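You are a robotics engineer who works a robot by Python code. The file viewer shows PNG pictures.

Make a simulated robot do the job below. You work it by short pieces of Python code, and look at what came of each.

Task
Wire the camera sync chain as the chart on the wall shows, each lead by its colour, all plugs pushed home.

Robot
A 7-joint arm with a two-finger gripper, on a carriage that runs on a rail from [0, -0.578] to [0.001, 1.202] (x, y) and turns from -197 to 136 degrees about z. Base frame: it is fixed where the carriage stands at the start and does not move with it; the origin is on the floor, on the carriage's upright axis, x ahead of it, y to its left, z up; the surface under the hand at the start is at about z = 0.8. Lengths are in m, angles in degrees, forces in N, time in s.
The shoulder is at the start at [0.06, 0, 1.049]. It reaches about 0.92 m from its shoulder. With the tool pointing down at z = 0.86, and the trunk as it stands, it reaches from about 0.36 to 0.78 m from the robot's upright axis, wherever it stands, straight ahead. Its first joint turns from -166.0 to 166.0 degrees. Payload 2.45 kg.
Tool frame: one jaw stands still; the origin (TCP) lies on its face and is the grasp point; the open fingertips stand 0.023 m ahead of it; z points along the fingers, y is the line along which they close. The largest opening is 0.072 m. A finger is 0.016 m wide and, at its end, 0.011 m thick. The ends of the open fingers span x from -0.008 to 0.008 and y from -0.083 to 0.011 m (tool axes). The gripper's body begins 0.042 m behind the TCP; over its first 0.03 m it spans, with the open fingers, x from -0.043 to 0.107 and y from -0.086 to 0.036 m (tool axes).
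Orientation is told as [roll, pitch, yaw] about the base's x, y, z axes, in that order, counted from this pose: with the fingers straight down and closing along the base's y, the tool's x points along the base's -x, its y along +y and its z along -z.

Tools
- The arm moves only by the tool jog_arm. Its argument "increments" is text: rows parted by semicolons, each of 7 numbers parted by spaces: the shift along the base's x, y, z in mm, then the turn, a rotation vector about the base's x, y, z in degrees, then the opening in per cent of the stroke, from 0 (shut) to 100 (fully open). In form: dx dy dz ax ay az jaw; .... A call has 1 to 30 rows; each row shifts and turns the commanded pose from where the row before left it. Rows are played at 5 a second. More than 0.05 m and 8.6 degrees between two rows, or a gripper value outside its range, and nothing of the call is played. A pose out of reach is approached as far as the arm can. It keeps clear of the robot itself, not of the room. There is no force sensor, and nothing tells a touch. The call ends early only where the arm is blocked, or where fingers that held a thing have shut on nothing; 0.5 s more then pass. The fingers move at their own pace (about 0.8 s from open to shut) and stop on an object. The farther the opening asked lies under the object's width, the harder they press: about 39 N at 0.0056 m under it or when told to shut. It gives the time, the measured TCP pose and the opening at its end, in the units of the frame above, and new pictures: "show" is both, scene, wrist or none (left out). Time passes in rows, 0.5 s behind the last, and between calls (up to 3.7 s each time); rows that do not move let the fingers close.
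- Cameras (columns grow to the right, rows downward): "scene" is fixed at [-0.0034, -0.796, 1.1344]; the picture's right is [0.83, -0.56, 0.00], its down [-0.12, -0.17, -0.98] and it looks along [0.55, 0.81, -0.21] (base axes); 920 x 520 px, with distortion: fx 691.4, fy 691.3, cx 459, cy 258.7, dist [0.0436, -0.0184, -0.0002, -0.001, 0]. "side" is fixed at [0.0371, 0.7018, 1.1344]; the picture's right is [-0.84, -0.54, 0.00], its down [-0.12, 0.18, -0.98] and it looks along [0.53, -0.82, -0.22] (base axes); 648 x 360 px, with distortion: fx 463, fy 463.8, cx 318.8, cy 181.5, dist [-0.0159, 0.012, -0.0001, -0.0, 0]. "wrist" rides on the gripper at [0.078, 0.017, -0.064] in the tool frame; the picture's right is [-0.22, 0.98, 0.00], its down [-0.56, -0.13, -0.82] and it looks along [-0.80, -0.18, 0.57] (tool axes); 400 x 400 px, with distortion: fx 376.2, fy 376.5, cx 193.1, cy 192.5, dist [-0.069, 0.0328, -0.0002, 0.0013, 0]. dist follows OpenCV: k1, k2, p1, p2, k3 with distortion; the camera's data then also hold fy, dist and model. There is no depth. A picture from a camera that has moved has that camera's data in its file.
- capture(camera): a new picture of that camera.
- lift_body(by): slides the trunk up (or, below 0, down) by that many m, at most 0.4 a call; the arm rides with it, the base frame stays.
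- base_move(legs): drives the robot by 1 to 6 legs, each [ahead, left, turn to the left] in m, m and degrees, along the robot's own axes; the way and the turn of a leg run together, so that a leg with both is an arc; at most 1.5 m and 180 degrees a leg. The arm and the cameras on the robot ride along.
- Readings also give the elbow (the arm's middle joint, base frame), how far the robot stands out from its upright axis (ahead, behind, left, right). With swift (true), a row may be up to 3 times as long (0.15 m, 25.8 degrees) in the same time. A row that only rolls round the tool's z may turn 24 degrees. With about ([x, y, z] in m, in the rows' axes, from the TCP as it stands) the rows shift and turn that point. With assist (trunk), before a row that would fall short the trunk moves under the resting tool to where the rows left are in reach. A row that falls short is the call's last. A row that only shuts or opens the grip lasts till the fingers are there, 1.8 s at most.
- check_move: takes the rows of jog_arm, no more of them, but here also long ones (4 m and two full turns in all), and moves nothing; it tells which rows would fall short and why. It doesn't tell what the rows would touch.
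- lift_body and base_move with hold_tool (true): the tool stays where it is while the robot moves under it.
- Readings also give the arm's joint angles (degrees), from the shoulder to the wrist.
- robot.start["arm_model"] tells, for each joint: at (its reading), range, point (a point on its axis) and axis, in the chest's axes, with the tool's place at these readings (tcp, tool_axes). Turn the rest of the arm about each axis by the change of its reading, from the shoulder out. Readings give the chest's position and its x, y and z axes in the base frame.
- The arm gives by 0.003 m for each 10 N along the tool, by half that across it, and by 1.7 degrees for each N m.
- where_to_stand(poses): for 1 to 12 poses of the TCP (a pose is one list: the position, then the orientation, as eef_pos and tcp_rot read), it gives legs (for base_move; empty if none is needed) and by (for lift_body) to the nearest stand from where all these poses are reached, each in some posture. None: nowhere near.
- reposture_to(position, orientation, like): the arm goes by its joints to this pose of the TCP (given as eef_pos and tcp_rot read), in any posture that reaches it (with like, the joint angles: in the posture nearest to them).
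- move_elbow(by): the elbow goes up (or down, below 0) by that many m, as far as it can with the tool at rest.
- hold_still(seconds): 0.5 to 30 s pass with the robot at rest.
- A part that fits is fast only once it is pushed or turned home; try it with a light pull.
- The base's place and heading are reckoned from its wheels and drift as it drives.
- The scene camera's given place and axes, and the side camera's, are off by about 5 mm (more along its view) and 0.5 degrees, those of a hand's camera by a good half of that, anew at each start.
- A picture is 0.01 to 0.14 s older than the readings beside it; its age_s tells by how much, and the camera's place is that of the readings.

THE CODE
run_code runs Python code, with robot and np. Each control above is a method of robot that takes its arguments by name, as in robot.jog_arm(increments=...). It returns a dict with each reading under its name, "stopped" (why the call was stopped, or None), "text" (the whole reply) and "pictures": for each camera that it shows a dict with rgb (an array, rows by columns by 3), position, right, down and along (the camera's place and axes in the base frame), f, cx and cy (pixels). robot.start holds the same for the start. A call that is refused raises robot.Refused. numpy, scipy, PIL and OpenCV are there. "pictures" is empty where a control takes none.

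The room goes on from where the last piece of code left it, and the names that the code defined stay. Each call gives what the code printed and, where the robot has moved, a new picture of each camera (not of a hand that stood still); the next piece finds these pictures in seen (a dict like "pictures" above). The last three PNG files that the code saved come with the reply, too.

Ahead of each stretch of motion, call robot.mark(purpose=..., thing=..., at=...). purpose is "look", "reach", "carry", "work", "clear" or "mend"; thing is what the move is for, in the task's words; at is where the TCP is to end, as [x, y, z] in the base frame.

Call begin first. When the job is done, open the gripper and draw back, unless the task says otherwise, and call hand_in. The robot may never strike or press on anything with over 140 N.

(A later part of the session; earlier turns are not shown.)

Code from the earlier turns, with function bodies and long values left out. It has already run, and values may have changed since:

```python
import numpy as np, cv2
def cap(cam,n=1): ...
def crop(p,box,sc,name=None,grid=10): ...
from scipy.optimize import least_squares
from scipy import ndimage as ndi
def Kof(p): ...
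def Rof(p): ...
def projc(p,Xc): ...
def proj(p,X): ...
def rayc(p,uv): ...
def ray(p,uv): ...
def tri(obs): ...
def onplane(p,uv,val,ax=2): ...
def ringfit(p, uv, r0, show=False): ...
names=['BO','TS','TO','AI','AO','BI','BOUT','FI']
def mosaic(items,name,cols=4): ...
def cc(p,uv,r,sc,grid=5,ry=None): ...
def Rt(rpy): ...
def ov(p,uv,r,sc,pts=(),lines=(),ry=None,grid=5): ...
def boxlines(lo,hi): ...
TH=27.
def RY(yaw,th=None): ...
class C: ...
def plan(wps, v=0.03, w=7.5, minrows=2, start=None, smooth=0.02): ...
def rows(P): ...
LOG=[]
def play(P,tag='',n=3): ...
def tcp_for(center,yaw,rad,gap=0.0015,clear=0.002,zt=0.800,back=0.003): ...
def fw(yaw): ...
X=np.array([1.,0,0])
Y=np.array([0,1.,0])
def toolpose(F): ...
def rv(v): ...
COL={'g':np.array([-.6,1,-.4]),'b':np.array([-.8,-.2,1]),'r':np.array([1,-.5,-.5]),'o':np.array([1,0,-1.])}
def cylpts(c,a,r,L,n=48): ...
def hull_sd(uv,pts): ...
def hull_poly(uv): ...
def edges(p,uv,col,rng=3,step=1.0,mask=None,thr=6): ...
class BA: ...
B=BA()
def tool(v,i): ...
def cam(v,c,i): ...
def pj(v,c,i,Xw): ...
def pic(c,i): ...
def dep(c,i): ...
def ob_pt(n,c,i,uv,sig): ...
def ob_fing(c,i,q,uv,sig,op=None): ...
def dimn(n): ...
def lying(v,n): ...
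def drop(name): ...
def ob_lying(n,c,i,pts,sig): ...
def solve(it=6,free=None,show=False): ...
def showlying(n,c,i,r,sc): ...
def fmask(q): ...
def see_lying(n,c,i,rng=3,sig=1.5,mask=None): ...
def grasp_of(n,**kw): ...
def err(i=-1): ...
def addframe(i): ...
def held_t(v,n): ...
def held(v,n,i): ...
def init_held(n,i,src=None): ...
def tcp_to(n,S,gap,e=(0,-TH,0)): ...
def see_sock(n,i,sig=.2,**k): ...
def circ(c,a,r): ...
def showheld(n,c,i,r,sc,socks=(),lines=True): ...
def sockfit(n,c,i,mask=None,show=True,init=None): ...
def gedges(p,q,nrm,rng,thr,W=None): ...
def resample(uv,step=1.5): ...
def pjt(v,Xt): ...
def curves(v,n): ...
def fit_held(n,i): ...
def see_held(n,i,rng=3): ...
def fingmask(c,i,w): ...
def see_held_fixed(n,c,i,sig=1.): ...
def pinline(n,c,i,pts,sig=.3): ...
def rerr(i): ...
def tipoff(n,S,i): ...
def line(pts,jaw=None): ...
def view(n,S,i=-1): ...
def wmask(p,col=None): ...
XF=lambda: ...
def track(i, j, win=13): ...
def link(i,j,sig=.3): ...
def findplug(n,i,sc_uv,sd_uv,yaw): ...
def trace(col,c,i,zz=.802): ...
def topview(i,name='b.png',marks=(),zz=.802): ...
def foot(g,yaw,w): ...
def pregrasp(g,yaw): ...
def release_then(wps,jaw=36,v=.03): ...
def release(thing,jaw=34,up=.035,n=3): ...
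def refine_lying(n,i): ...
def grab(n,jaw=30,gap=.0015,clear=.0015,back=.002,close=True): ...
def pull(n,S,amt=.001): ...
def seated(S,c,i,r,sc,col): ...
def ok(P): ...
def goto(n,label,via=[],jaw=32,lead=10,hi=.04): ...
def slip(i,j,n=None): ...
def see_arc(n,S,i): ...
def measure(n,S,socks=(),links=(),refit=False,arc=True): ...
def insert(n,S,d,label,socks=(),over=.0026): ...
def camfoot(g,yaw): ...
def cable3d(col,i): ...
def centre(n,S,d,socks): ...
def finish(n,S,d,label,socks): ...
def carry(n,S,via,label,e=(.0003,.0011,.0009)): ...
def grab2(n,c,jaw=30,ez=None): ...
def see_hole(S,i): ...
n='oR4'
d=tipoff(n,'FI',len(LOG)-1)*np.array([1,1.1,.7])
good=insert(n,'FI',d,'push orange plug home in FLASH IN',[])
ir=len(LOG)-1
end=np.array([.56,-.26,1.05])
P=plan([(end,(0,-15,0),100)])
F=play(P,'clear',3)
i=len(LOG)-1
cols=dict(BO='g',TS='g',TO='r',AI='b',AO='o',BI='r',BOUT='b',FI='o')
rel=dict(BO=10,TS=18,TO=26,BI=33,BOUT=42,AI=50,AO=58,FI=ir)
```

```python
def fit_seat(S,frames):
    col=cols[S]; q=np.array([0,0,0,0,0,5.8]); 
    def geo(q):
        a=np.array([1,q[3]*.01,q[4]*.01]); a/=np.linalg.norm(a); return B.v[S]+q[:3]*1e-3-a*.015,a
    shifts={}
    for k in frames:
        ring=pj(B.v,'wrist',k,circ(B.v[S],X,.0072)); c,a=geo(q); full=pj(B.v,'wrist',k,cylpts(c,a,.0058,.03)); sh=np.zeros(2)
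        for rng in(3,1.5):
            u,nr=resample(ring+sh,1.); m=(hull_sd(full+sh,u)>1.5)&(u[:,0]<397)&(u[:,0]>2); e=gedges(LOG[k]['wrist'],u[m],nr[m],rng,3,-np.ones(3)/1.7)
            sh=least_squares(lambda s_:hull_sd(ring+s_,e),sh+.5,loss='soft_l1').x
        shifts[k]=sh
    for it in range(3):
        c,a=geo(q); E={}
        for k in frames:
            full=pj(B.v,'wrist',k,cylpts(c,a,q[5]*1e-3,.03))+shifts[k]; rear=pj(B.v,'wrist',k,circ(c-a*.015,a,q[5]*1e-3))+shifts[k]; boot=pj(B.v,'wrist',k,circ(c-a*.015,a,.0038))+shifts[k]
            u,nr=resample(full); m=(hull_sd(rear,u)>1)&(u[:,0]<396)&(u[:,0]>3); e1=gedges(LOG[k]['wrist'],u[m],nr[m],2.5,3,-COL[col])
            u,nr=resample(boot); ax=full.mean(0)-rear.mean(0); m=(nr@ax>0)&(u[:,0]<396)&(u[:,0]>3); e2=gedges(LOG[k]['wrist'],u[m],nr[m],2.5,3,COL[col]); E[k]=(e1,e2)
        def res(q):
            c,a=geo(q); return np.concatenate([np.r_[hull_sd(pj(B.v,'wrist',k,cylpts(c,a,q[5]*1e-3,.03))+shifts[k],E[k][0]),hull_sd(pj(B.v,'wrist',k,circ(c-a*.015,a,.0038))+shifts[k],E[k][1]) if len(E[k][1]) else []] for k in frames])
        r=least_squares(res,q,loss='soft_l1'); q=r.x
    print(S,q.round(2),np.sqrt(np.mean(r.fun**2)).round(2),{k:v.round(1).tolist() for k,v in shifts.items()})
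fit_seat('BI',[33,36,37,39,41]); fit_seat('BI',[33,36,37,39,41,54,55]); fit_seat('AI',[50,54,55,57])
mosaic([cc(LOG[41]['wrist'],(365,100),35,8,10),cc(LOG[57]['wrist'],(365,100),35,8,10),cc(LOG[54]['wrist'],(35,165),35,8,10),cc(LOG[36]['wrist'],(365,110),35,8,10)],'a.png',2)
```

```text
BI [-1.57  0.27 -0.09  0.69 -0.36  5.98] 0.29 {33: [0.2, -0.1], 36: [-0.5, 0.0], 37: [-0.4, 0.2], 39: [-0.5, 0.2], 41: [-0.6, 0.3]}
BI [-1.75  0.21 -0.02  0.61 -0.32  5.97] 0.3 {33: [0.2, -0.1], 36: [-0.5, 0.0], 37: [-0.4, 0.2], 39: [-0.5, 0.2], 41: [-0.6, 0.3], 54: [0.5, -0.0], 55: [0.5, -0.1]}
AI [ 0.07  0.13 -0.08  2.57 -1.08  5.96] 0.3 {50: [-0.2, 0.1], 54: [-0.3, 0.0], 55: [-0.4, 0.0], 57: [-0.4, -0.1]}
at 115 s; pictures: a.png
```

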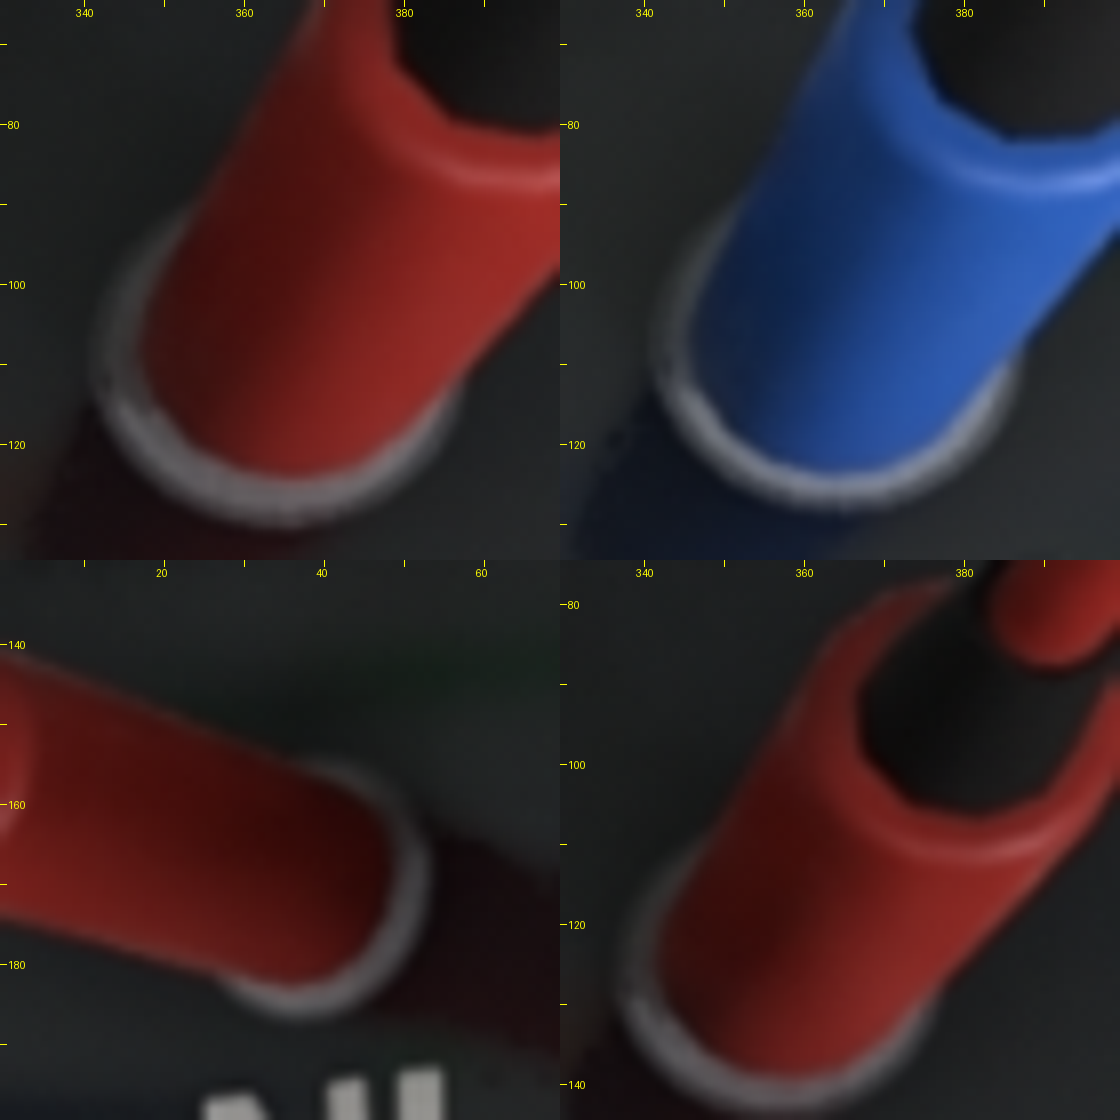

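```python
drop('L62/63'); link(62,63) if False else None
for S,k in rel.items():
    for j in (k-1,k-2,k-3):
        if len(track(j,k)[0])>=4: link(j,k)
link(33,36);link(42,36);link(58,46);link(66,59);link(26,14)
solve(3)
bad=[(nm,round(float(np.sqrt(np.mean(f(B.v)**2))),1)) for nm,ds,f in B.obs if nm[0]=='L' and np.sqrt(np.mean(f(B.v)**2))>1]; print(bad)
def boot_tri(S,frames):
    q=np.array([-30.,0,0]); col=cols[S]
    for rng in(4,2.5,2):
        E={}
        for k in frames:
            c=B.v[S]+q*1e-3; boot=pj(B.v,'wrist',k,circ(c,X,.0038)); u,nr=resample(boot,1.); ax=pj(B.v,'wrist',k,B.v[S])[0]-boot.mean(0); ax/=np.linalg.norm(ax)
            m=(nr@ax>-.05)&(u[:,0]<396)&(u[:,0]>3); E[k]=gedges(LOG[k]['wrist'],u[m],nr[m],rng,3,COL[col])
        r=least_squares(lambda q:np.concatenate([hull_sd(pj(B.v,'wrist',k,circ(B.v[S]+q*1e-3,X,.0038)),E[k]) for k in frames if len(E[k])]),q,loss='soft_l1'); q=r.x
    print(S,frames,'rear face centre mm',q.round(2),np.sqrt(np.mean(r.fun**2)).round(2),'TCP x',tool(B.v,frames[0])[0][0].round(4),B.v[S][0].round(4))
for S,k in rel.items(): boot_tri(S,[k-2,k]); boot_tri(S,[k-1,k])
boot_tri('BI',[33,36,37,39,41]);boot_tri('BI',[31,36,37,39,41]);boot_tri('AI',[50,54,55,57]);boot_tri('AI',[48,54,55,57])
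def bootend(S,i,c):
    t=np.arange(.03,.052,.0001); u=pj(B.v,c,i,B.v[S]-np.outer(t,X)); g=LOG[i][c]['rgb'].astype(float)@COL[cols[S]]
    v=np.max([ndi.map_coordinates(g,[u[:,1]+dy,u[:,0]],order=1) for dy in(-.7,0,.7)],0); k=v[:120].argmin(); h=(v[k]+v[-30:].mean())/2
    return round(float(t[k+np.argmax(v[k:]>h)]*1000),1)
for S,k in rel.items(): print(S,[[bootend(S,j,c) for j in(k-2,k-1,k,67)] for c in('scene','side')])
```

```text
link 9 10 4 rms px 0.04
link 8 10 4 rms px 0.04
link 7 10 4 rms px 0.05
link 17 18 27 rms px 0.08
link 16 18 27 rms px 0.07
link 15 18 27 rms px 0.07
link 25 26 41 rms px 0.07
link 24 26 40 rms px 0.07
link 23 26 49 rms px 0.07
link 32 33 30 rms px 0.1
link 31 33 32 rms px 0.09
link 30 33 34 rms px 0.11
link 41 42 37 rms px 0.11
link 40 42 38 rms px 0.12
link 39 42 48 rms px 0.11
link 49 50 21 rms px 0.09
link 48 50 22 rms px 0.09
link 47 50 21 rms px 0.1
link 57 58 49 rms px 0.1
link 56 58 46 rms px 0.09
link 55 58 52 rms px 0.09
link 65 66 6 rms px 0.07
link 64 66 6 rms px 0.08
link 63 66 6 rms px 0.07
link 33 36 11 rms px 0.1
link 42 36 50 rms px 0.11
link 58 46 8 rms px 0.45
link 66 59 none
link 26 14 12 rms px 0.07
[('L46/54', 1.3), ('L58/46', 1.5)]
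BO [8, 10] rear face centre mm [-29.96  -0.19  -0.24] 0.35 TCP x 0.6748 0.7026
BO [9, 10] rear face centre mm [-30.16  -0.12  -0.13] 0.35 TCP x 0.6748 0.7026
TS [16, 18] rear face centre mm [-26.07  -1.23  -2.12] 0.74 TCP x 0.6761 0.7026
TS [17, 18] rear face centre mm [-24.97  -1.53  -2.79] 0.63 TCP x 0.6761 0.7026
TO [24, 26] rear face centre mm [-31.64  -0.56   0.69] 0.76 TCP x 0.6749 0.7025
TO [25, 26] rear face centre mm [-30.74  -0.81   0.14] 0.67 TCP x 0.6749 0.7025
BI [31, 33] rear face centre mm [-32.84   0.63   0.91] 0.29 TCP x 0.6752 0.7027
BI [32, 33] rear face centre mm [-31.44   0.35   0.08] 0.36 TCP x 0.6751 0.7027
BOUT [40, 42] rear face centre mm [-31.42   0.9    0.77] 0.85 TCP x 0.6752 0.7028
BOUT [41, 42] rear face centre mm [-29.98   0.48  -0.06] 0.73 TCP x 0.6749 0.7028
AI [48, 50] rear face centre mm [-30.44  -0.27   0.53] 0.45 TCP x 0.6739 0.7028
AI [49, 50] rear face centre mm [-29.71  -0.42   0.09] 0.48 TCP x 0.674 0.7028
AO [56, 58] rear face centre mm [-31.02   0.14   0.68] 0.83 TCP x 0.6742 0.7027
AO [57, 58] rear face centre mm [-29.02  -0.34  -0.49] 0.78 TCP x 0.674 0.7027
FI [64, 66] rear face centre mm [-34.04   0.6    1.57] 0.98 TCP x 0.674 0.7025
FI [65, 66] rear face centre mm [-32.52   0.31   0.59] 0.94 TCP x 0.6739 0.7025
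BI [33, 36, 37, 39, 41] rear face centre mm [-30.81   0.11  -0.25] 0.4 TCP x 0.6584 0.7027
BI [31, 36, 37, 39, 41] rear face centre mm [-30.5    0.21  -0.3 ] 0.55 TCP x 0.6752 0.7027
AI [50, 54, 55, 57] rear face centre mm [-29.58  -0.69   0.11] 0.36 TCP x 0.6567 0.7028
AI [48, 54, 55, 57] rear face centre mm [-28.93  -0.48  -0.11] 0.42 TCP x 0.6739 0.7028
BO [[39.3, 39.3, 39.2, 39.3], [41.8, 41.9, 41.1, 39.9]]
TS [[40.2, 39.9, 40.8, 39.0], [39.9, 39.6, 40.5, 40.7]]
TO [[39.7, 39.5, 39.1, 39.3], [41.1, 41.1, 41.6, 40.8]]
BI [[40.9, 41.1, 40.7, 40.2], [42.2, 42.0, 41.6, 41.7]]
BOUT [[39.2, 39.5, 38.5, 38.7], [40.9, 40.7, 41.0, 41.4]]
AI [[39.2, 39.1, 39.0, 38.7], [40.3, 39.9, 40.5, 40.2]]
AO [[38.7, 39.1, 37.8, 38.2], [39.7, 40.8, 40.5, 40.5]]
FI [[40.4, 40.0, 38.2, 38.0], [41.9, 42.0, 41.7, 41.7]]
at 115 s; pictures: none, as the robot has not moved
```

```python
print(tri([(pic('scene',0),(620.3,284)),(pic('side',0),(276.3,173.8)),(pic('wrist',0),(20.5,182.8))]))
# front edge of each plug against its ring in the picture taken at release
for S in names[2:]:
    k=rel[S]; col=cols[S]
    ring=pj(B.v,'wrist',k,circ(B.v[S],X,.0072)); fr=pj(B.v,'wrist',k,circ(B.v[S],X,.0059)); full=pj(B.v,'wrist',k,cylpts(B.v[S]-X*.015,X,.0059,.03)); ax=fr.mean(0)-full.mean(0); ax/=np.linalg.norm(ax)
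    s1=np.zeros(2);s2=np.zeros(2)
    for rng in(2.5,1.5):
        u,nr=resample(ring+s1,1.); m=hull_sd(full+s1,u)>1.5; e=gedges(LOG[k]['wrist'],u[m],nr[m],rng,2,(1 if S=='FI' else -1)*np.ones(3)/1.7)
        r1=least_squares(lambda s_:hull_sd(ring+s_[:2],e)-s_[2],np.r_[s1+.5,.1],loss='soft_l1').x; s1=r1[:2]
        u,nr=resample(fr+s2,1.); m=nr@ax>.05; e=gedges(LOG[k]['wrist'],u[m],nr[m],rng,3,-COL[col])
        r2=least_squares(lambda s_:hull_sd(fr+s_[:2],e)-s_[2],np.r_[s2+.5,.1],loss='soft_l1').x; s2=r2[:2]
    px=np.linalg.norm(pj(B.v,'wrist',k,B.v[S])[0]-pj(B.v,'wrist',k,B.v[S]-X*.001)[0])
    print(S,'gap along view mm',round(float((s1-s2)@ax/px),2),'tip-side width px',round(float((s1-s2)@ax+r1[2]-r2[2]),2),'px/mm',px.round(2),r1.round(2),r2.round(2))
```

```text
(array([ 0.6992, -0.1479,  0.9061]), [array([-0.2 ,  0.33]), array([0.17, 0.02]), array([0.23, 0.56])])
TO gap along view mm 0.27 tip-side width px 0.77 px/mm 1.16 [-0.58  0.15 -0.12] [-1.08  0.04 -0.58]
AI gap along view mm -0.7 tip-side width px 0.05 px/mm 1.15 [-0.18 -0.11  0.18] [ 0.06  0.66 -0.67]
AO gap along view mm -0.63 tip-side width px 0.09 px/mm 1.13 [-0.16  0.    0.19] [ 0.06  0.68 -0.61]
BI gap along view mm 0.81 tip-side width px 1.46 px/mm 1.15 [ 0.07 -0.    0.15] [-0.11 -0.96 -0.37]
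BOUT gap along view mm -0.53 tip-side width px 0.11 px/mm 1.13 [ 0.09 -0.09  0.23] [ 0.52  0.37 -0.48]
FI gap along view mm 1.17 tip-side width px 2.69 px/mm 1.15 [0.05 0.19 1.18] [-0.78 -0.9  -0.17]
at 115 s; pictures: none, as the robot has not moved
```

```python
G={c:cap(c,6) for c in('scene','side','wrist')}
for c in G: LOG[67][c]=G[c]
def lin(im): return (im.astype(float)/255)**2.2
out={}
for S in names:
    vals=[];co=[]
    for c in('scene','side'):
        p=LOG[67][c]; c0=B.v[S]-X*.03; u0=pj(B.v,c,67,c0)[0]; ax=pj(B.v,c,67,c0+X*.001)[0]-u0; px=np.linalg.norm(ax); ax/=px
        ky=(pj(B.v,c,67,c0+Y*.001)[0]-u0)@ax/px
        ext=((pj(B.v,c,67,circ(c0,X,.0038))-u0)@ax).max()
        t=np.arange(-3,ext+3,.05); q=u0+np.outer(t,ax); g=p['rgb'].astype(float)@[.299,.587,.114]
        v=ndi.map_coordinates(g,[q[:,1],q[:,0]],order=3); lo=v[(t>-1)&(t<ext)].min(); k=np.where(v==lo)[0][0]; hi=v[(t>ext)&(t<ext+2)].max()
        e=t[k+np.argmax(v[k:]>(lo+hi)/2)]; vals.append((e-ext)/px); co.append([1,ky])
    print(S,np.round(vals,2),'dx,dy',np.linalg.solve(co,vals).round(2))
mosaic([cc(G['wrist'],(171,14),20,16,5),cc(G['scene'],(704,363),20,16,5),cc(LOG[66]['wrist'],(181,73),26,12,5),cc(LOG[58]['wrist'],(186,76),26,12,5)],'a.png',2)
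mosaic([cc(LOG[59]['wrist'],(375,162),24,12,5),cc(LOG[46]['wrist'],(70,164),24,12,5),cc(LOG[26]['wrist'],(186,70),24,12,5),cc(LOG[33]['wrist'],(184,72),24,12,5)],'b.png',2)
```

```text
BO [-0.39  1.04] dx,dy [0.15 0.88]
TS [-0.36  0.09] dx,dy [-0.17  0.28]
TO [-1.13 -0.65] dx,dy [-0.91  0.31]
AI [ 0.25 -0.1 ] dx,dy [ 0.07 -0.23]
AO [ 0.15 -0.66] dx,dy [-0.28 -0.52]
BI [-1.41 -1.52] dx,dy [-1.47 -0.07]
BOUT [ 0.45 -0.73] dx,dy [-0.26 -0.75]
FI [-0.29 -2.32] dx,dy [-1.6  -1.23]
at 115 s; pictures: a.png, b.png
```

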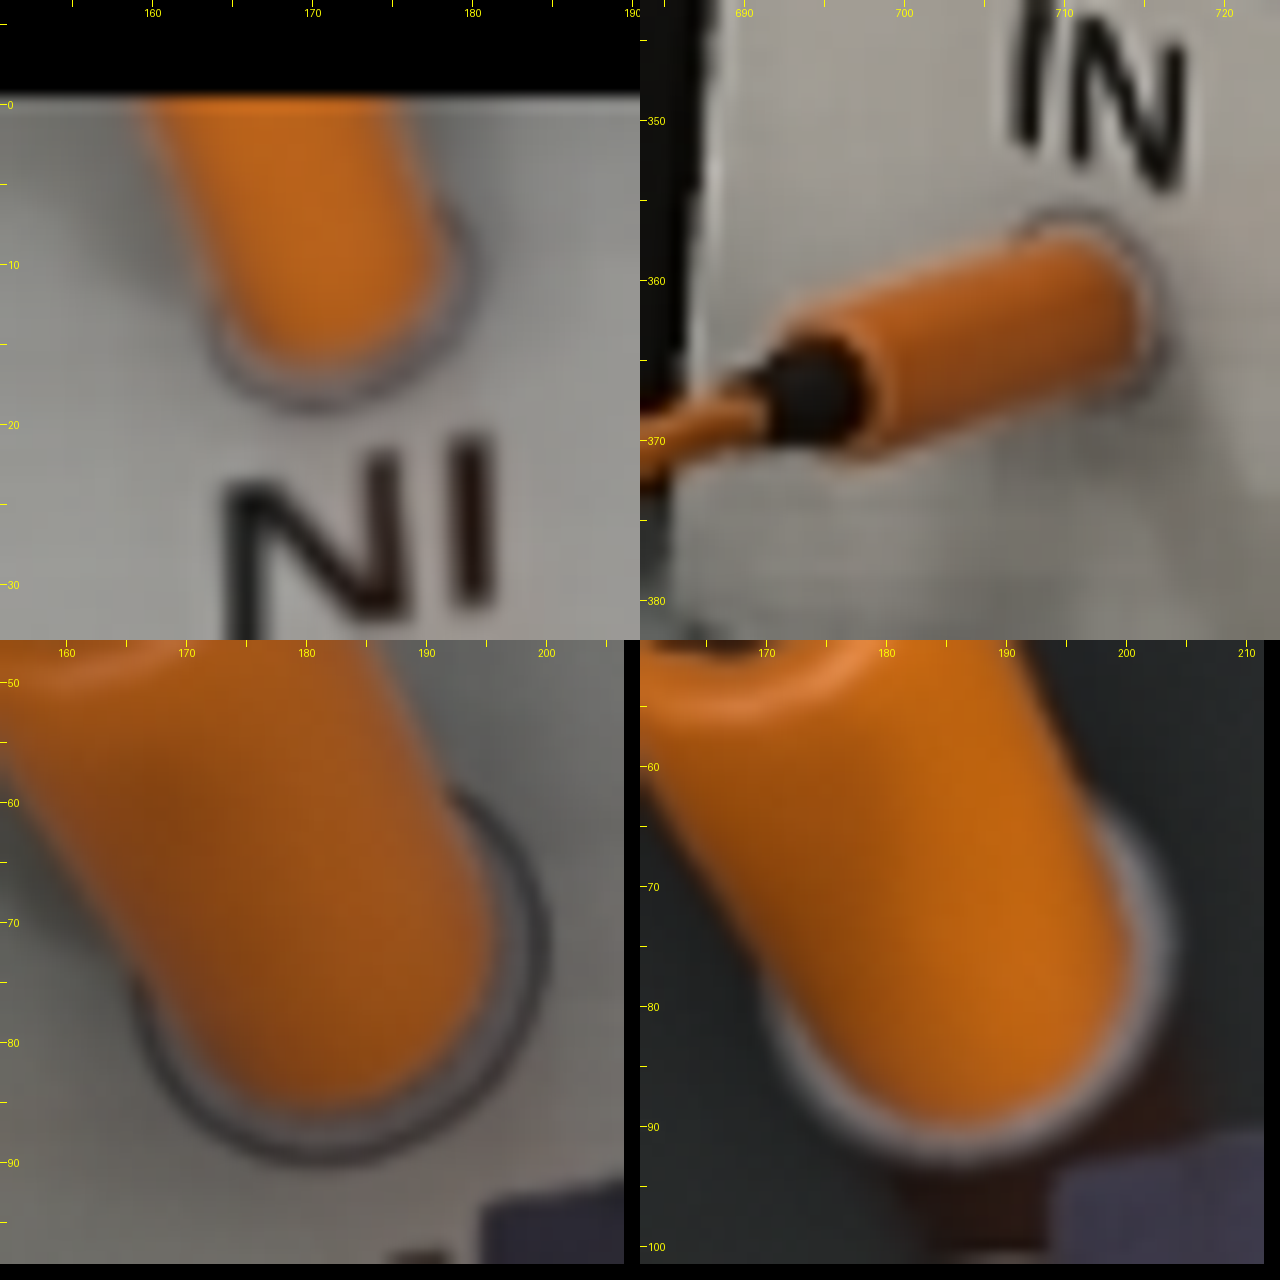

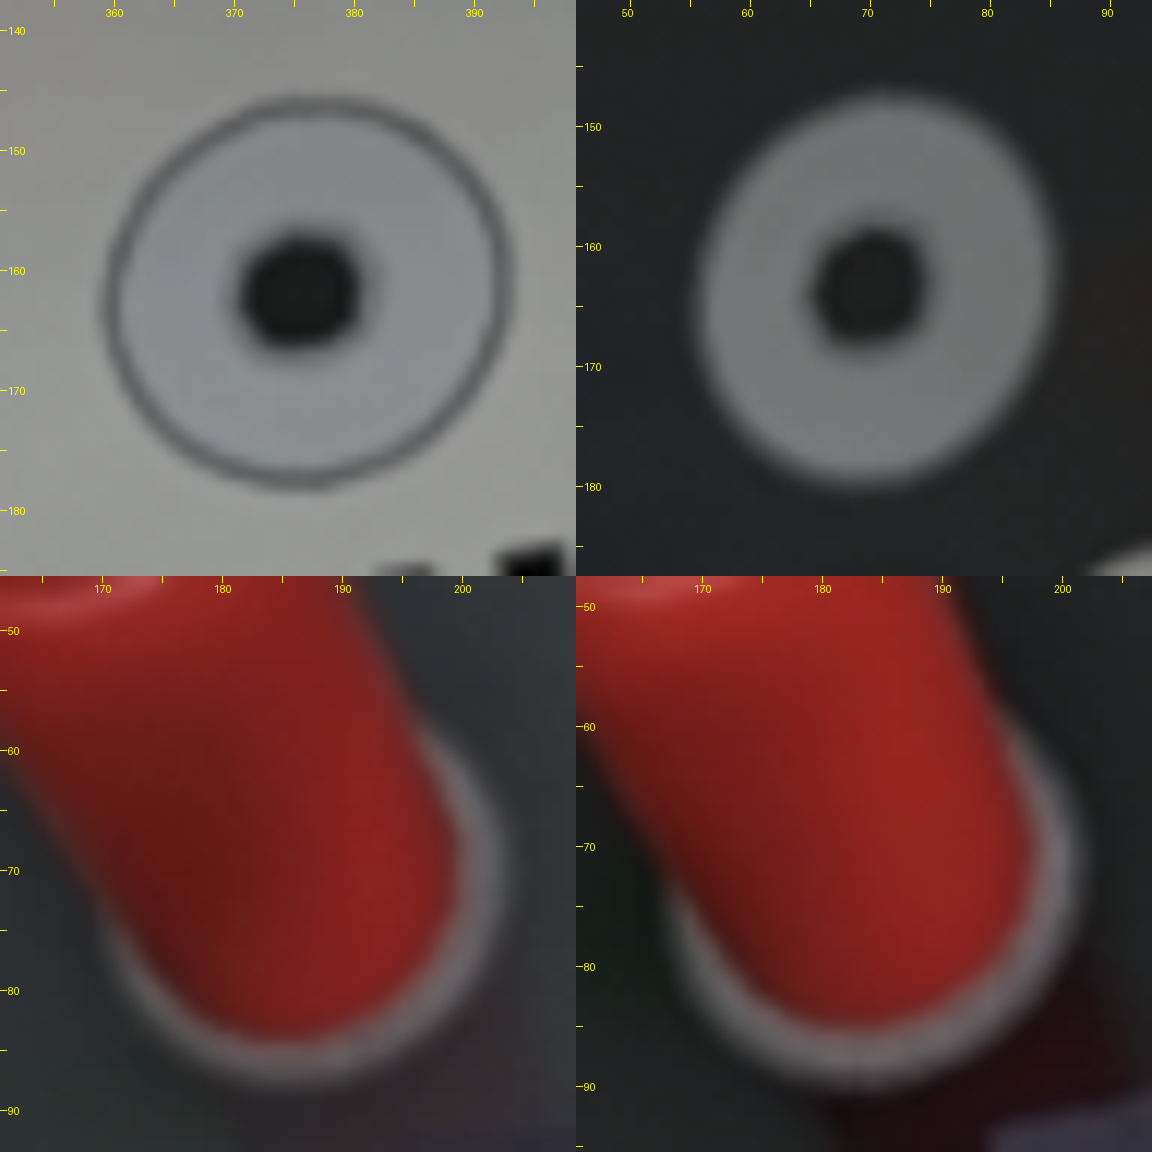

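```python
def regrip(S,label,cmd,via=[]):
    zt=RY(0)[:,2]; e=(0,-TH,0)
    P=plan(via+[(cmd+Y*.003-zt*.04,e,32),(cmd+Y*.0025-zt*.003,e,32)],v=.028,smooth=.014)
    P=np.r_[P,[np.r_[cmd+Y*.001,e,32],np.r_[cmd,e,32],np.r_[cmd,e,0]]]
    assert ok(P)
    robot.mark(purpose='mend',thing=label,at=cmd.tolist()); play(P,'regrip '+S,4); i=len(LOG)-1; err(i); return i
def newheld(n,S,i,links,gap):
    for k in links:
        if len(track(k,i)[0])>=4: link(k,i)
    T,R=tool(B.v,i); d=B.v[S]-X*(.015+gap)-T
    B.add('H'+n,[d[0],d[1],d[2],0,0],[.0003,.0008,.001,.03,.02]); C.n=n; fit_held(n,i); solve(2); print(err(i)*1000,rerr(i)); d=tipoff(n,S,i); view(n,S); return d
i=regrip('FI','press orange plug fully home in FLASH IN',np.array([.6737,-.2948,.8575]))
d=newheld('oF','FI',i,[64,65,63,66],.0014)
```

```text
regrip FI rows 13 stopped None t 118.6 cmd [ 0.6737 -0.2948  0.8575] [  0. -27.   0.] read [0.6734, -0.2943, 0.8588] [0.3, -26.7, -0.2] d(mm) [-0.3  0.5  1.3] open 0.0102 q [41.7, 59.5, 22.6, 80.5, -20.1, 22.8, -26.8]
frame 68
link 64 68 14 rms px 0.44
link 65 68 14 rms px 0.6
link 63 68 12 rms px 0.11
link 66 68 5 rms px 0.09
held [ 0.012  -0.0055 -0.0195  0.0149  0.0081] [0.0003 0.0002 0.0002 0.0106 0.0107]
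[0.5407 0.6409 1.4773] [ 0.0098  0.4442 -0.107 ]
tip-socket mm [12.39 -0.09  0.13] sd [0.45 0.48 0.48] axis yaw,pitch [0.35 0.4 ]
at 119 s; pictures: scene, wrist, side, a.png
```

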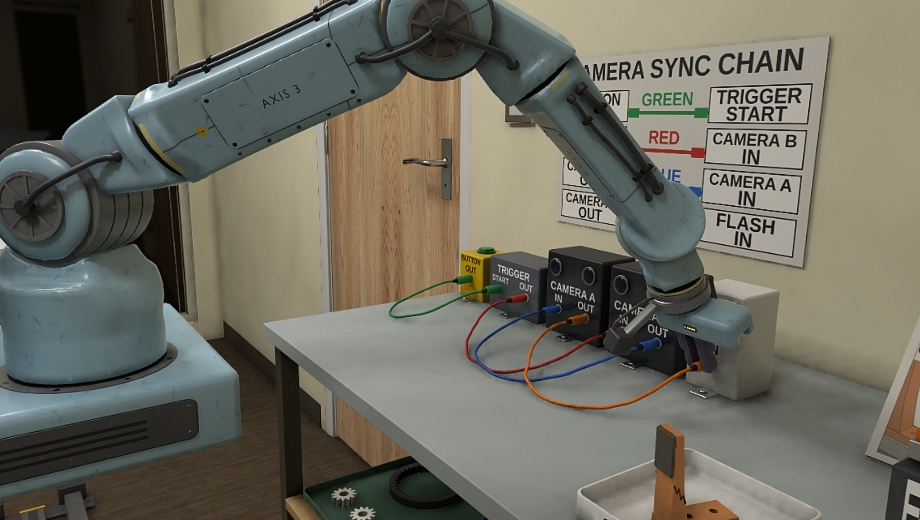

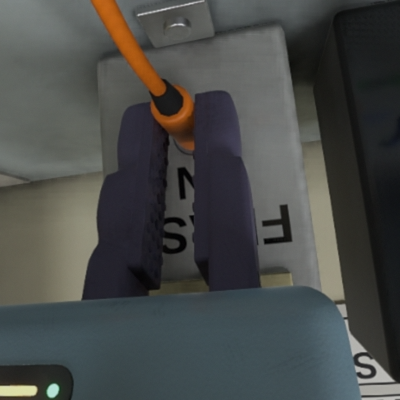

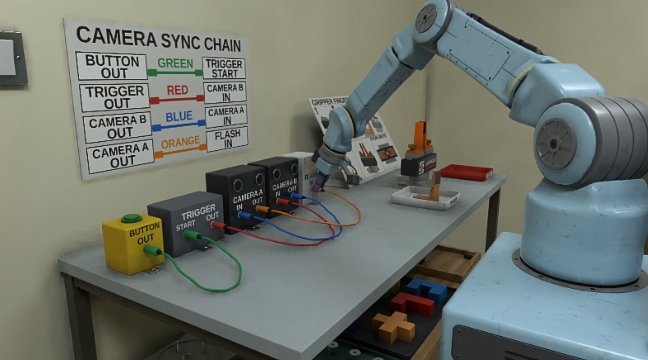

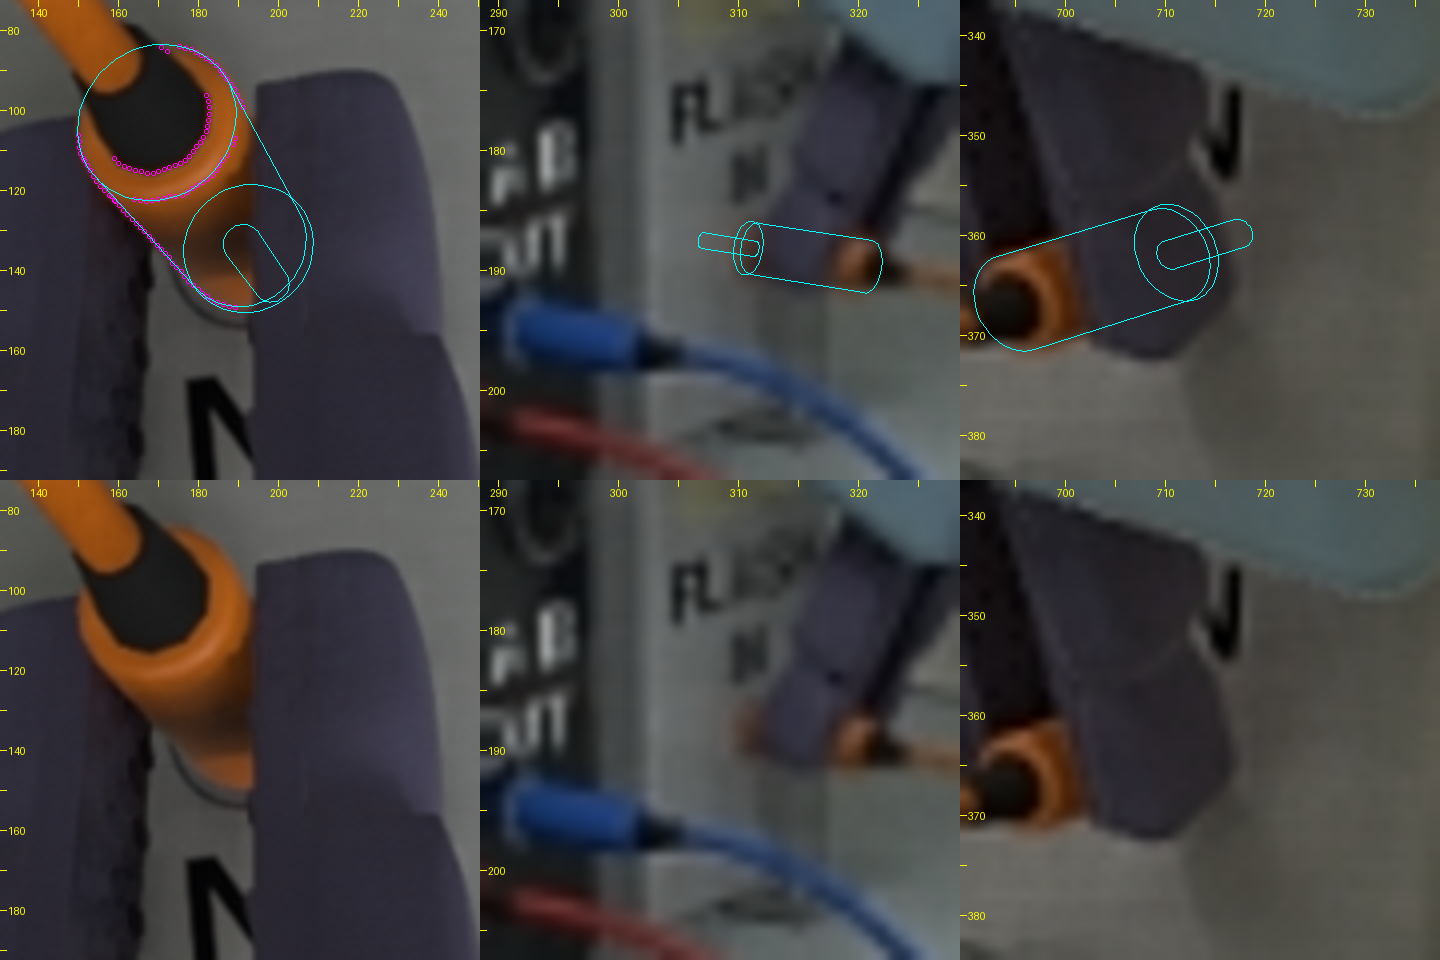

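```python
def press(n,S,label,amt=.007):
    i0=len(LOG)-1; b=C.p.copy(); robot.mark(purpose='work',thing=label,at=(b+X*.0015).tolist())
    play(line([b+X*amt*.4,b+X*amt*.75,b+X*amt,b+X*amt]),'press '+S,4); d2=measure(n,S,(),[i0]); tipoff(n,S,i0); slip(i0,i0+1,n); return d2
d=press('oF','FI','push orange plug home in FLASH IN')
print([[bootend('FI',j,c) for j in(64,68,69)] for c in('scene','side')])
```

```text
press FI rows 4 stopped None t 119.5 cmd [ 0.6807 -0.2948  0.8575] [  0. -27.   0.] read [0.6768, -0.2941, 0.8597] [0.4, -25.9, -0.5] d(mm) [-3.9  0.7  2.2] open 0.0102 q [41.1, 59.8, 22.1, 79.3, -20.3, 24.4, -26.9]
frame 69
link 68 69 17 rms px 0.59
err [-5.05  0.85  1.9 ] [ 0.17  0.99 -0.35]
tip-socket mm [13.58 -0.    0.13] sd [0.47 0.48 0.48] axis yaw,pitch [ 0.1  -0.15]
tip-socket mm [12.4  -0.08  0.13] sd [0.45 0.48 0.48] axis yaw,pitch [0.37 0.38]
slip px [ 0.45 -0.07]
[[40.4, 39.2, 37.8], [41.9, 42.4, 40.3]]
at 120 s; pictures: scene, wrist, side, a.png
```

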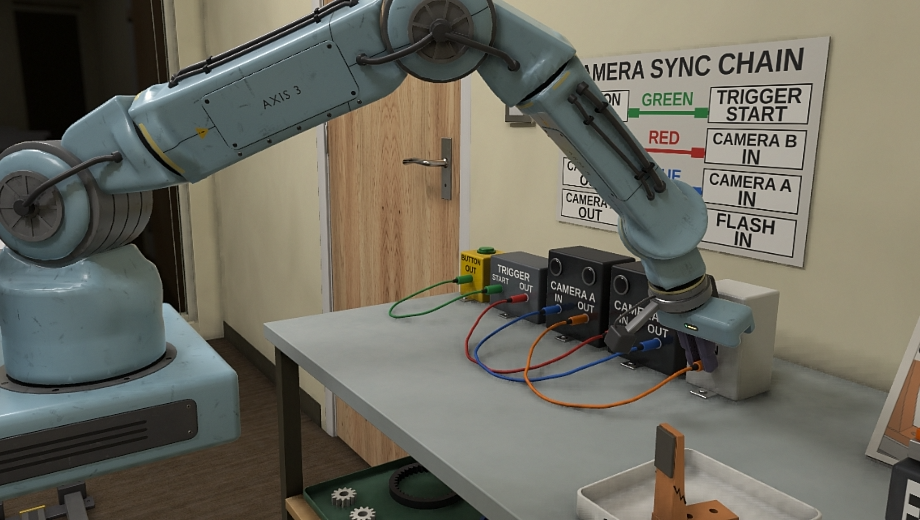

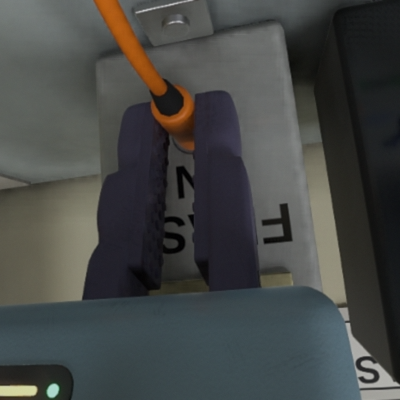

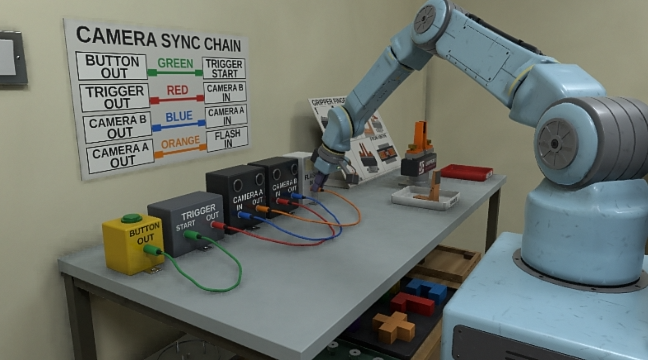

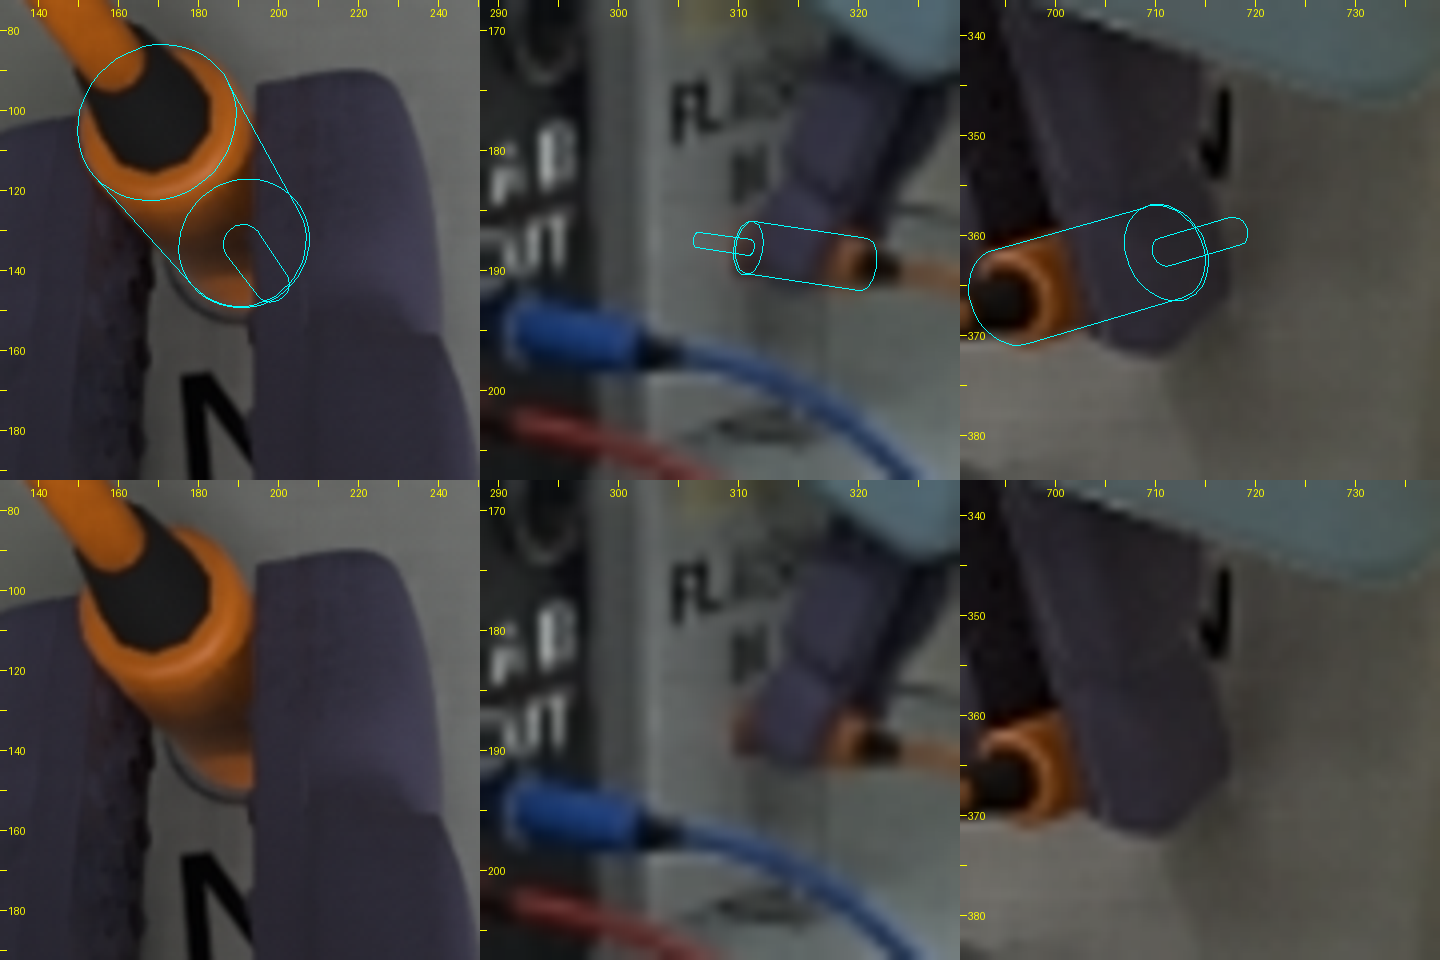

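```python
pull('oF','FI',.0012)
def depth(S,i):
    vals=[];co=[]
    for c in('scene','side'):
        p=LOG[i][c]; c0=B.v[S]-X*.03; u0=pj(B.v,c,i,c0)[0]; ax=pj(B.v,c,i,c0+X*.001)[0]-u0; px=np.linalg.norm(ax); ax/=px
        ky=(pj(B.v,c,i,c0+Y*.001)[0]-u0)@ax/px
        ext=((pj(B.v,c,i,circ(c0,X,.0038))-u0)@ax).max()
        t=np.arange(-3,ext+3,.05); q=u0+np.outer(t,ax); g=p['rgb'].astype(float)@[.299,.587,.114]
        v=ndi.map_coordinates(g,[q[:,1],q[:,0]],order=3); lo=v[(t>-1)&(t<ext)].min(); k=np.where(v==lo)[0][0]; hi=v[(t>ext)&(t<ext+2)].max()
        e=t[k+np.argmax(v[k:]>(lo+hi)/2)]; vals.append((e-ext)/px); co.append([1,ky])
    return round(float(np.linalg.solve(co,vals)[0]),2)
print('FI',[depth('FI',j) for j in(64,65,66,67,68,69,70)])
for S,k in rel.items(): print(S,[depth(S,j) for j in(k-2,k-1,k,67)])
```

```text
pull FI rows 3 stopped None t 120.2 cmd [ 0.6744 -0.2948  0.8575] [  0. -27.   0.] read [0.6766, -0.294, 0.8593] [-0.1, -26.7, -0.2] d(mm) [2.2 0.8 1.8] open 0.0102 q [41.4, 59.5, 22.3, 80.3, -20.0, 22.8, -26.6]
frame 70
link 69 70 16 rms px 0.09
tip-socket mm [13.45 -0.01  0.16] sd [0.46 0.48 0.48] axis yaw,pitch [ 0.11 -0.16]
tip-socket mm [13.2   0.1   0.26] sd [0.48 0.49 0.48] axis yaw,pitch [0.24 0.57]
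moved back mm 0.25 err [0.572  0.9226 1.4984]
FI [-1.79, -1.76, -1.73, -1.6, -1.89, -0.16, -0.61]
BO [-0.2, -0.2, 0.3, 0.15]
TS [-0.45, -0.57, -0.33, -0.17]
TO [-1.21, -1.15, -0.96, -0.91]
BI [-1.68, -1.68, -1.51, -1.47]
BOUT [-0.6, -0.61, -0.26, -0.26]
AI [-0.47, -0.45, 0.12, 0.07]
AO [-0.48, -0.58, -0.12, -0.28]
FI [-1.79, -1.76, -1.73, -1.6]
at 120 s; pictures: scene, wrist, side, a.png
```

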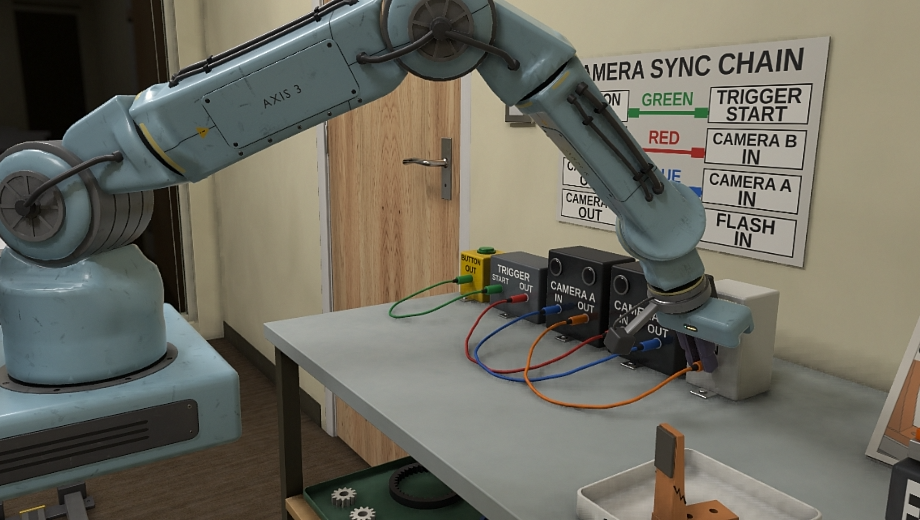

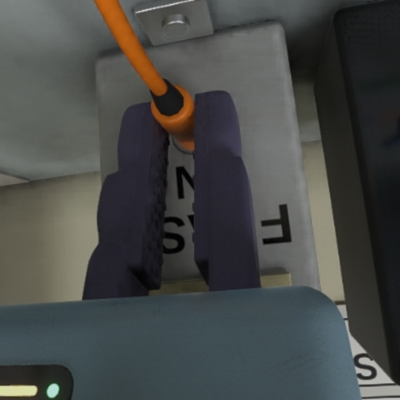

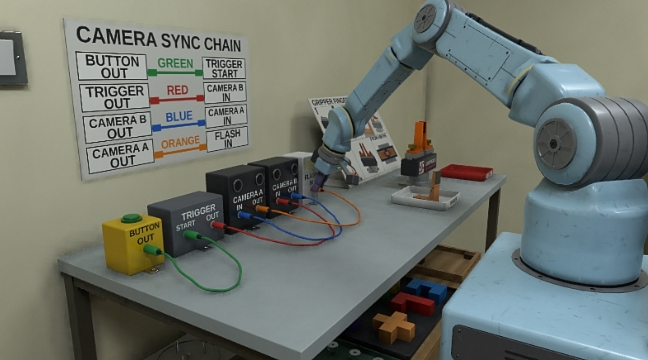

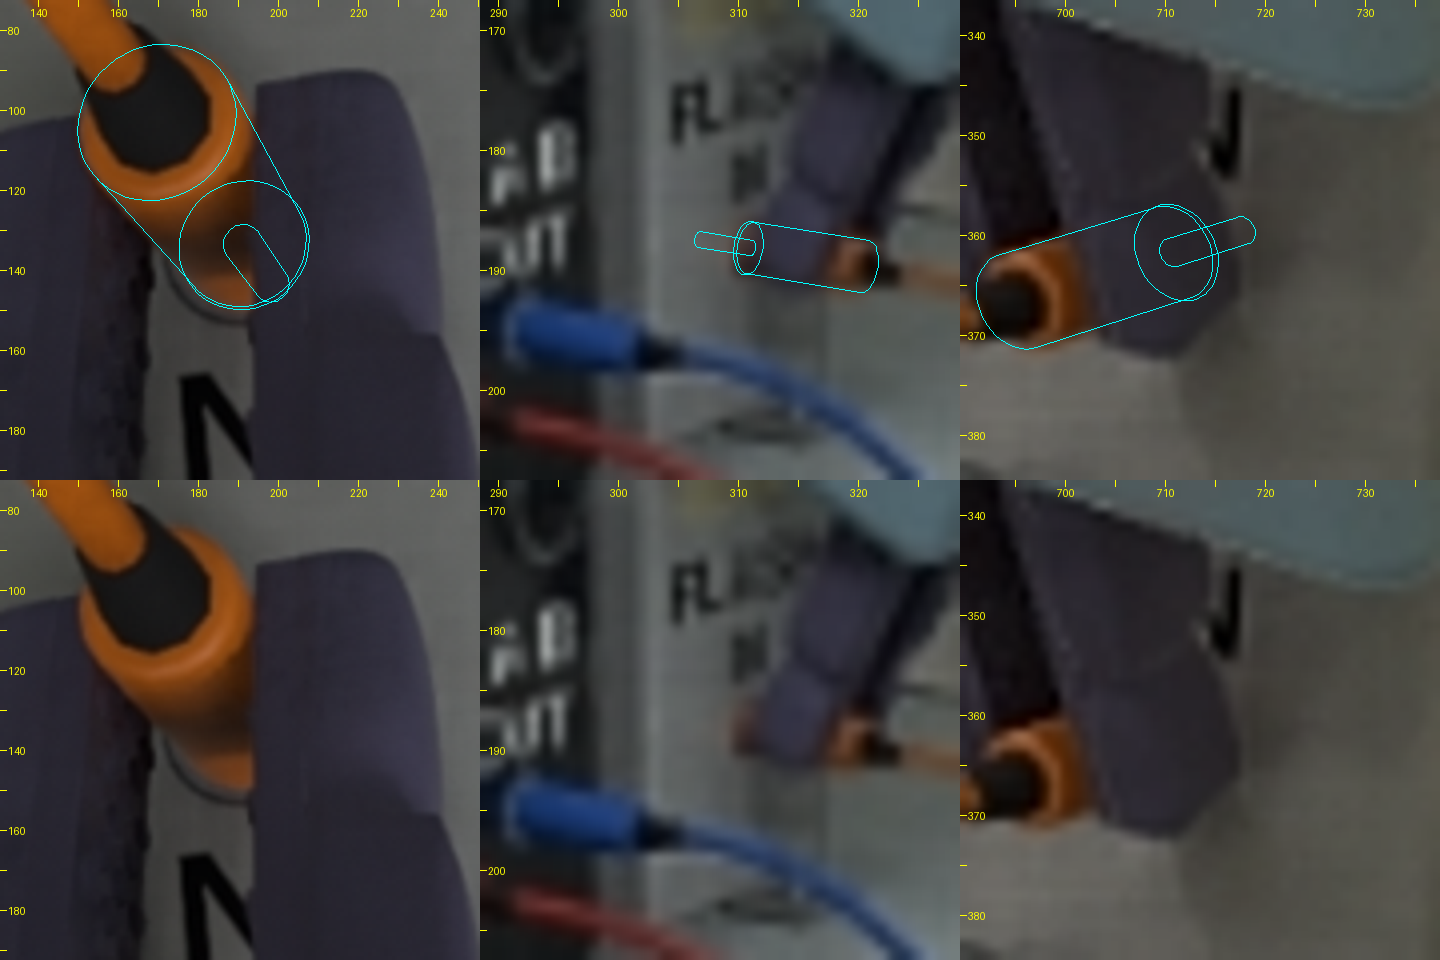

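```python
F=release('orange lead plug in FLASH IN',jaw=32); err(); print('FI',depth('FI',len(LOG)-1)); rel['FI']=len(LOG)-1
i=regrip('BI','press red plug fully home in CAMERA B IN',np.array([.6737,-.1495,.8572]))
d=newheld('rB','BI',i,[31,32,30,33],.0014)
assert .009<LOG[i]['r']['opening']<.012
d=press('rB','BI','push red plug home in CAMERA B IN')
print('BI',[depth('BI',j) for j in(31,i,i+1)])
```

```text
release rows 4 stopped None t 121.7 cmd [ 0.6586 -0.2918  0.8887] [  0. -27.   0.] read [0.6586, -0.2897, 0.8913] [-0.1, -26.7, -0.2] d(mm) [0.  2.1 2.6] open 0.0225 q [42.9, 54.7, 23.1, 84.9, -19.5, 23.0, -26.6]
frame 71
FI -0.03
regrip BI rows 12 stopped None t 124.7 cmd [ 0.6737 -0.1495  0.8572] [  0. -27.   0.] read [0.6741, -0.1493, 0.8585] [0.0, -26.6, -0.2] d(mm) [0.4 0.2 1.3] open 0.0106 q [23.7, 52.3, 12.3, 94.9, -13.4, 9.4, -9.9]
frame 72
link 31 72 36 rms px 0.07
link 32 72 39 rms px 0.06
link 30 72 33 rms px 0.09
link 33 72 33 rms px 0.11
held [ 0.0126 -0.0054 -0.0192 -0.0001  0.0078] [0.0003 0.0002 0.0002 0.0109 0.0114]
[-0.0166  0.4583  1.8093] [-0.0435  0.4657 -0.1589]
tip-socket mm [12.27 -0.14 -0.03] sd [0.38 0.5  0.49] axis yaw,pitch [ 0.29 -0.47]
press BI rows 4 stopped None t 125.6 cmd [ 0.6807 -0.1495  0.8572] [  0. -27.   0.] read [0.6747, -0.149, 0.8593] [0.3, -26.0, -0.5] d(mm) [-6.   0.5  2.1] open 0.0106 q [23.3, 52.6, 12.0, 93.9, -13.5, 10.9, -10.0]
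frame 73
link 72 73 41 rms px 0.07
err [-5.4   0.78  2.13] [ 0.02  1.07 -0.43]
tip-socket mm [13.66 -0.02 -0.14] sd [0.39 0.5  0.49] axis yaw,pitch [ 0.02 -1.07]
tip-socket mm [12.27 -0.14 -0.02] sd [0.38 0.5  0.49] axis yaw,pitch [ 0.29 -0.47]
slip px [ 0.42 -0.15]
BI [-1.68, -1.85, -0.12]
at 126 s; pictures: scene, wrist, side, a.png
```

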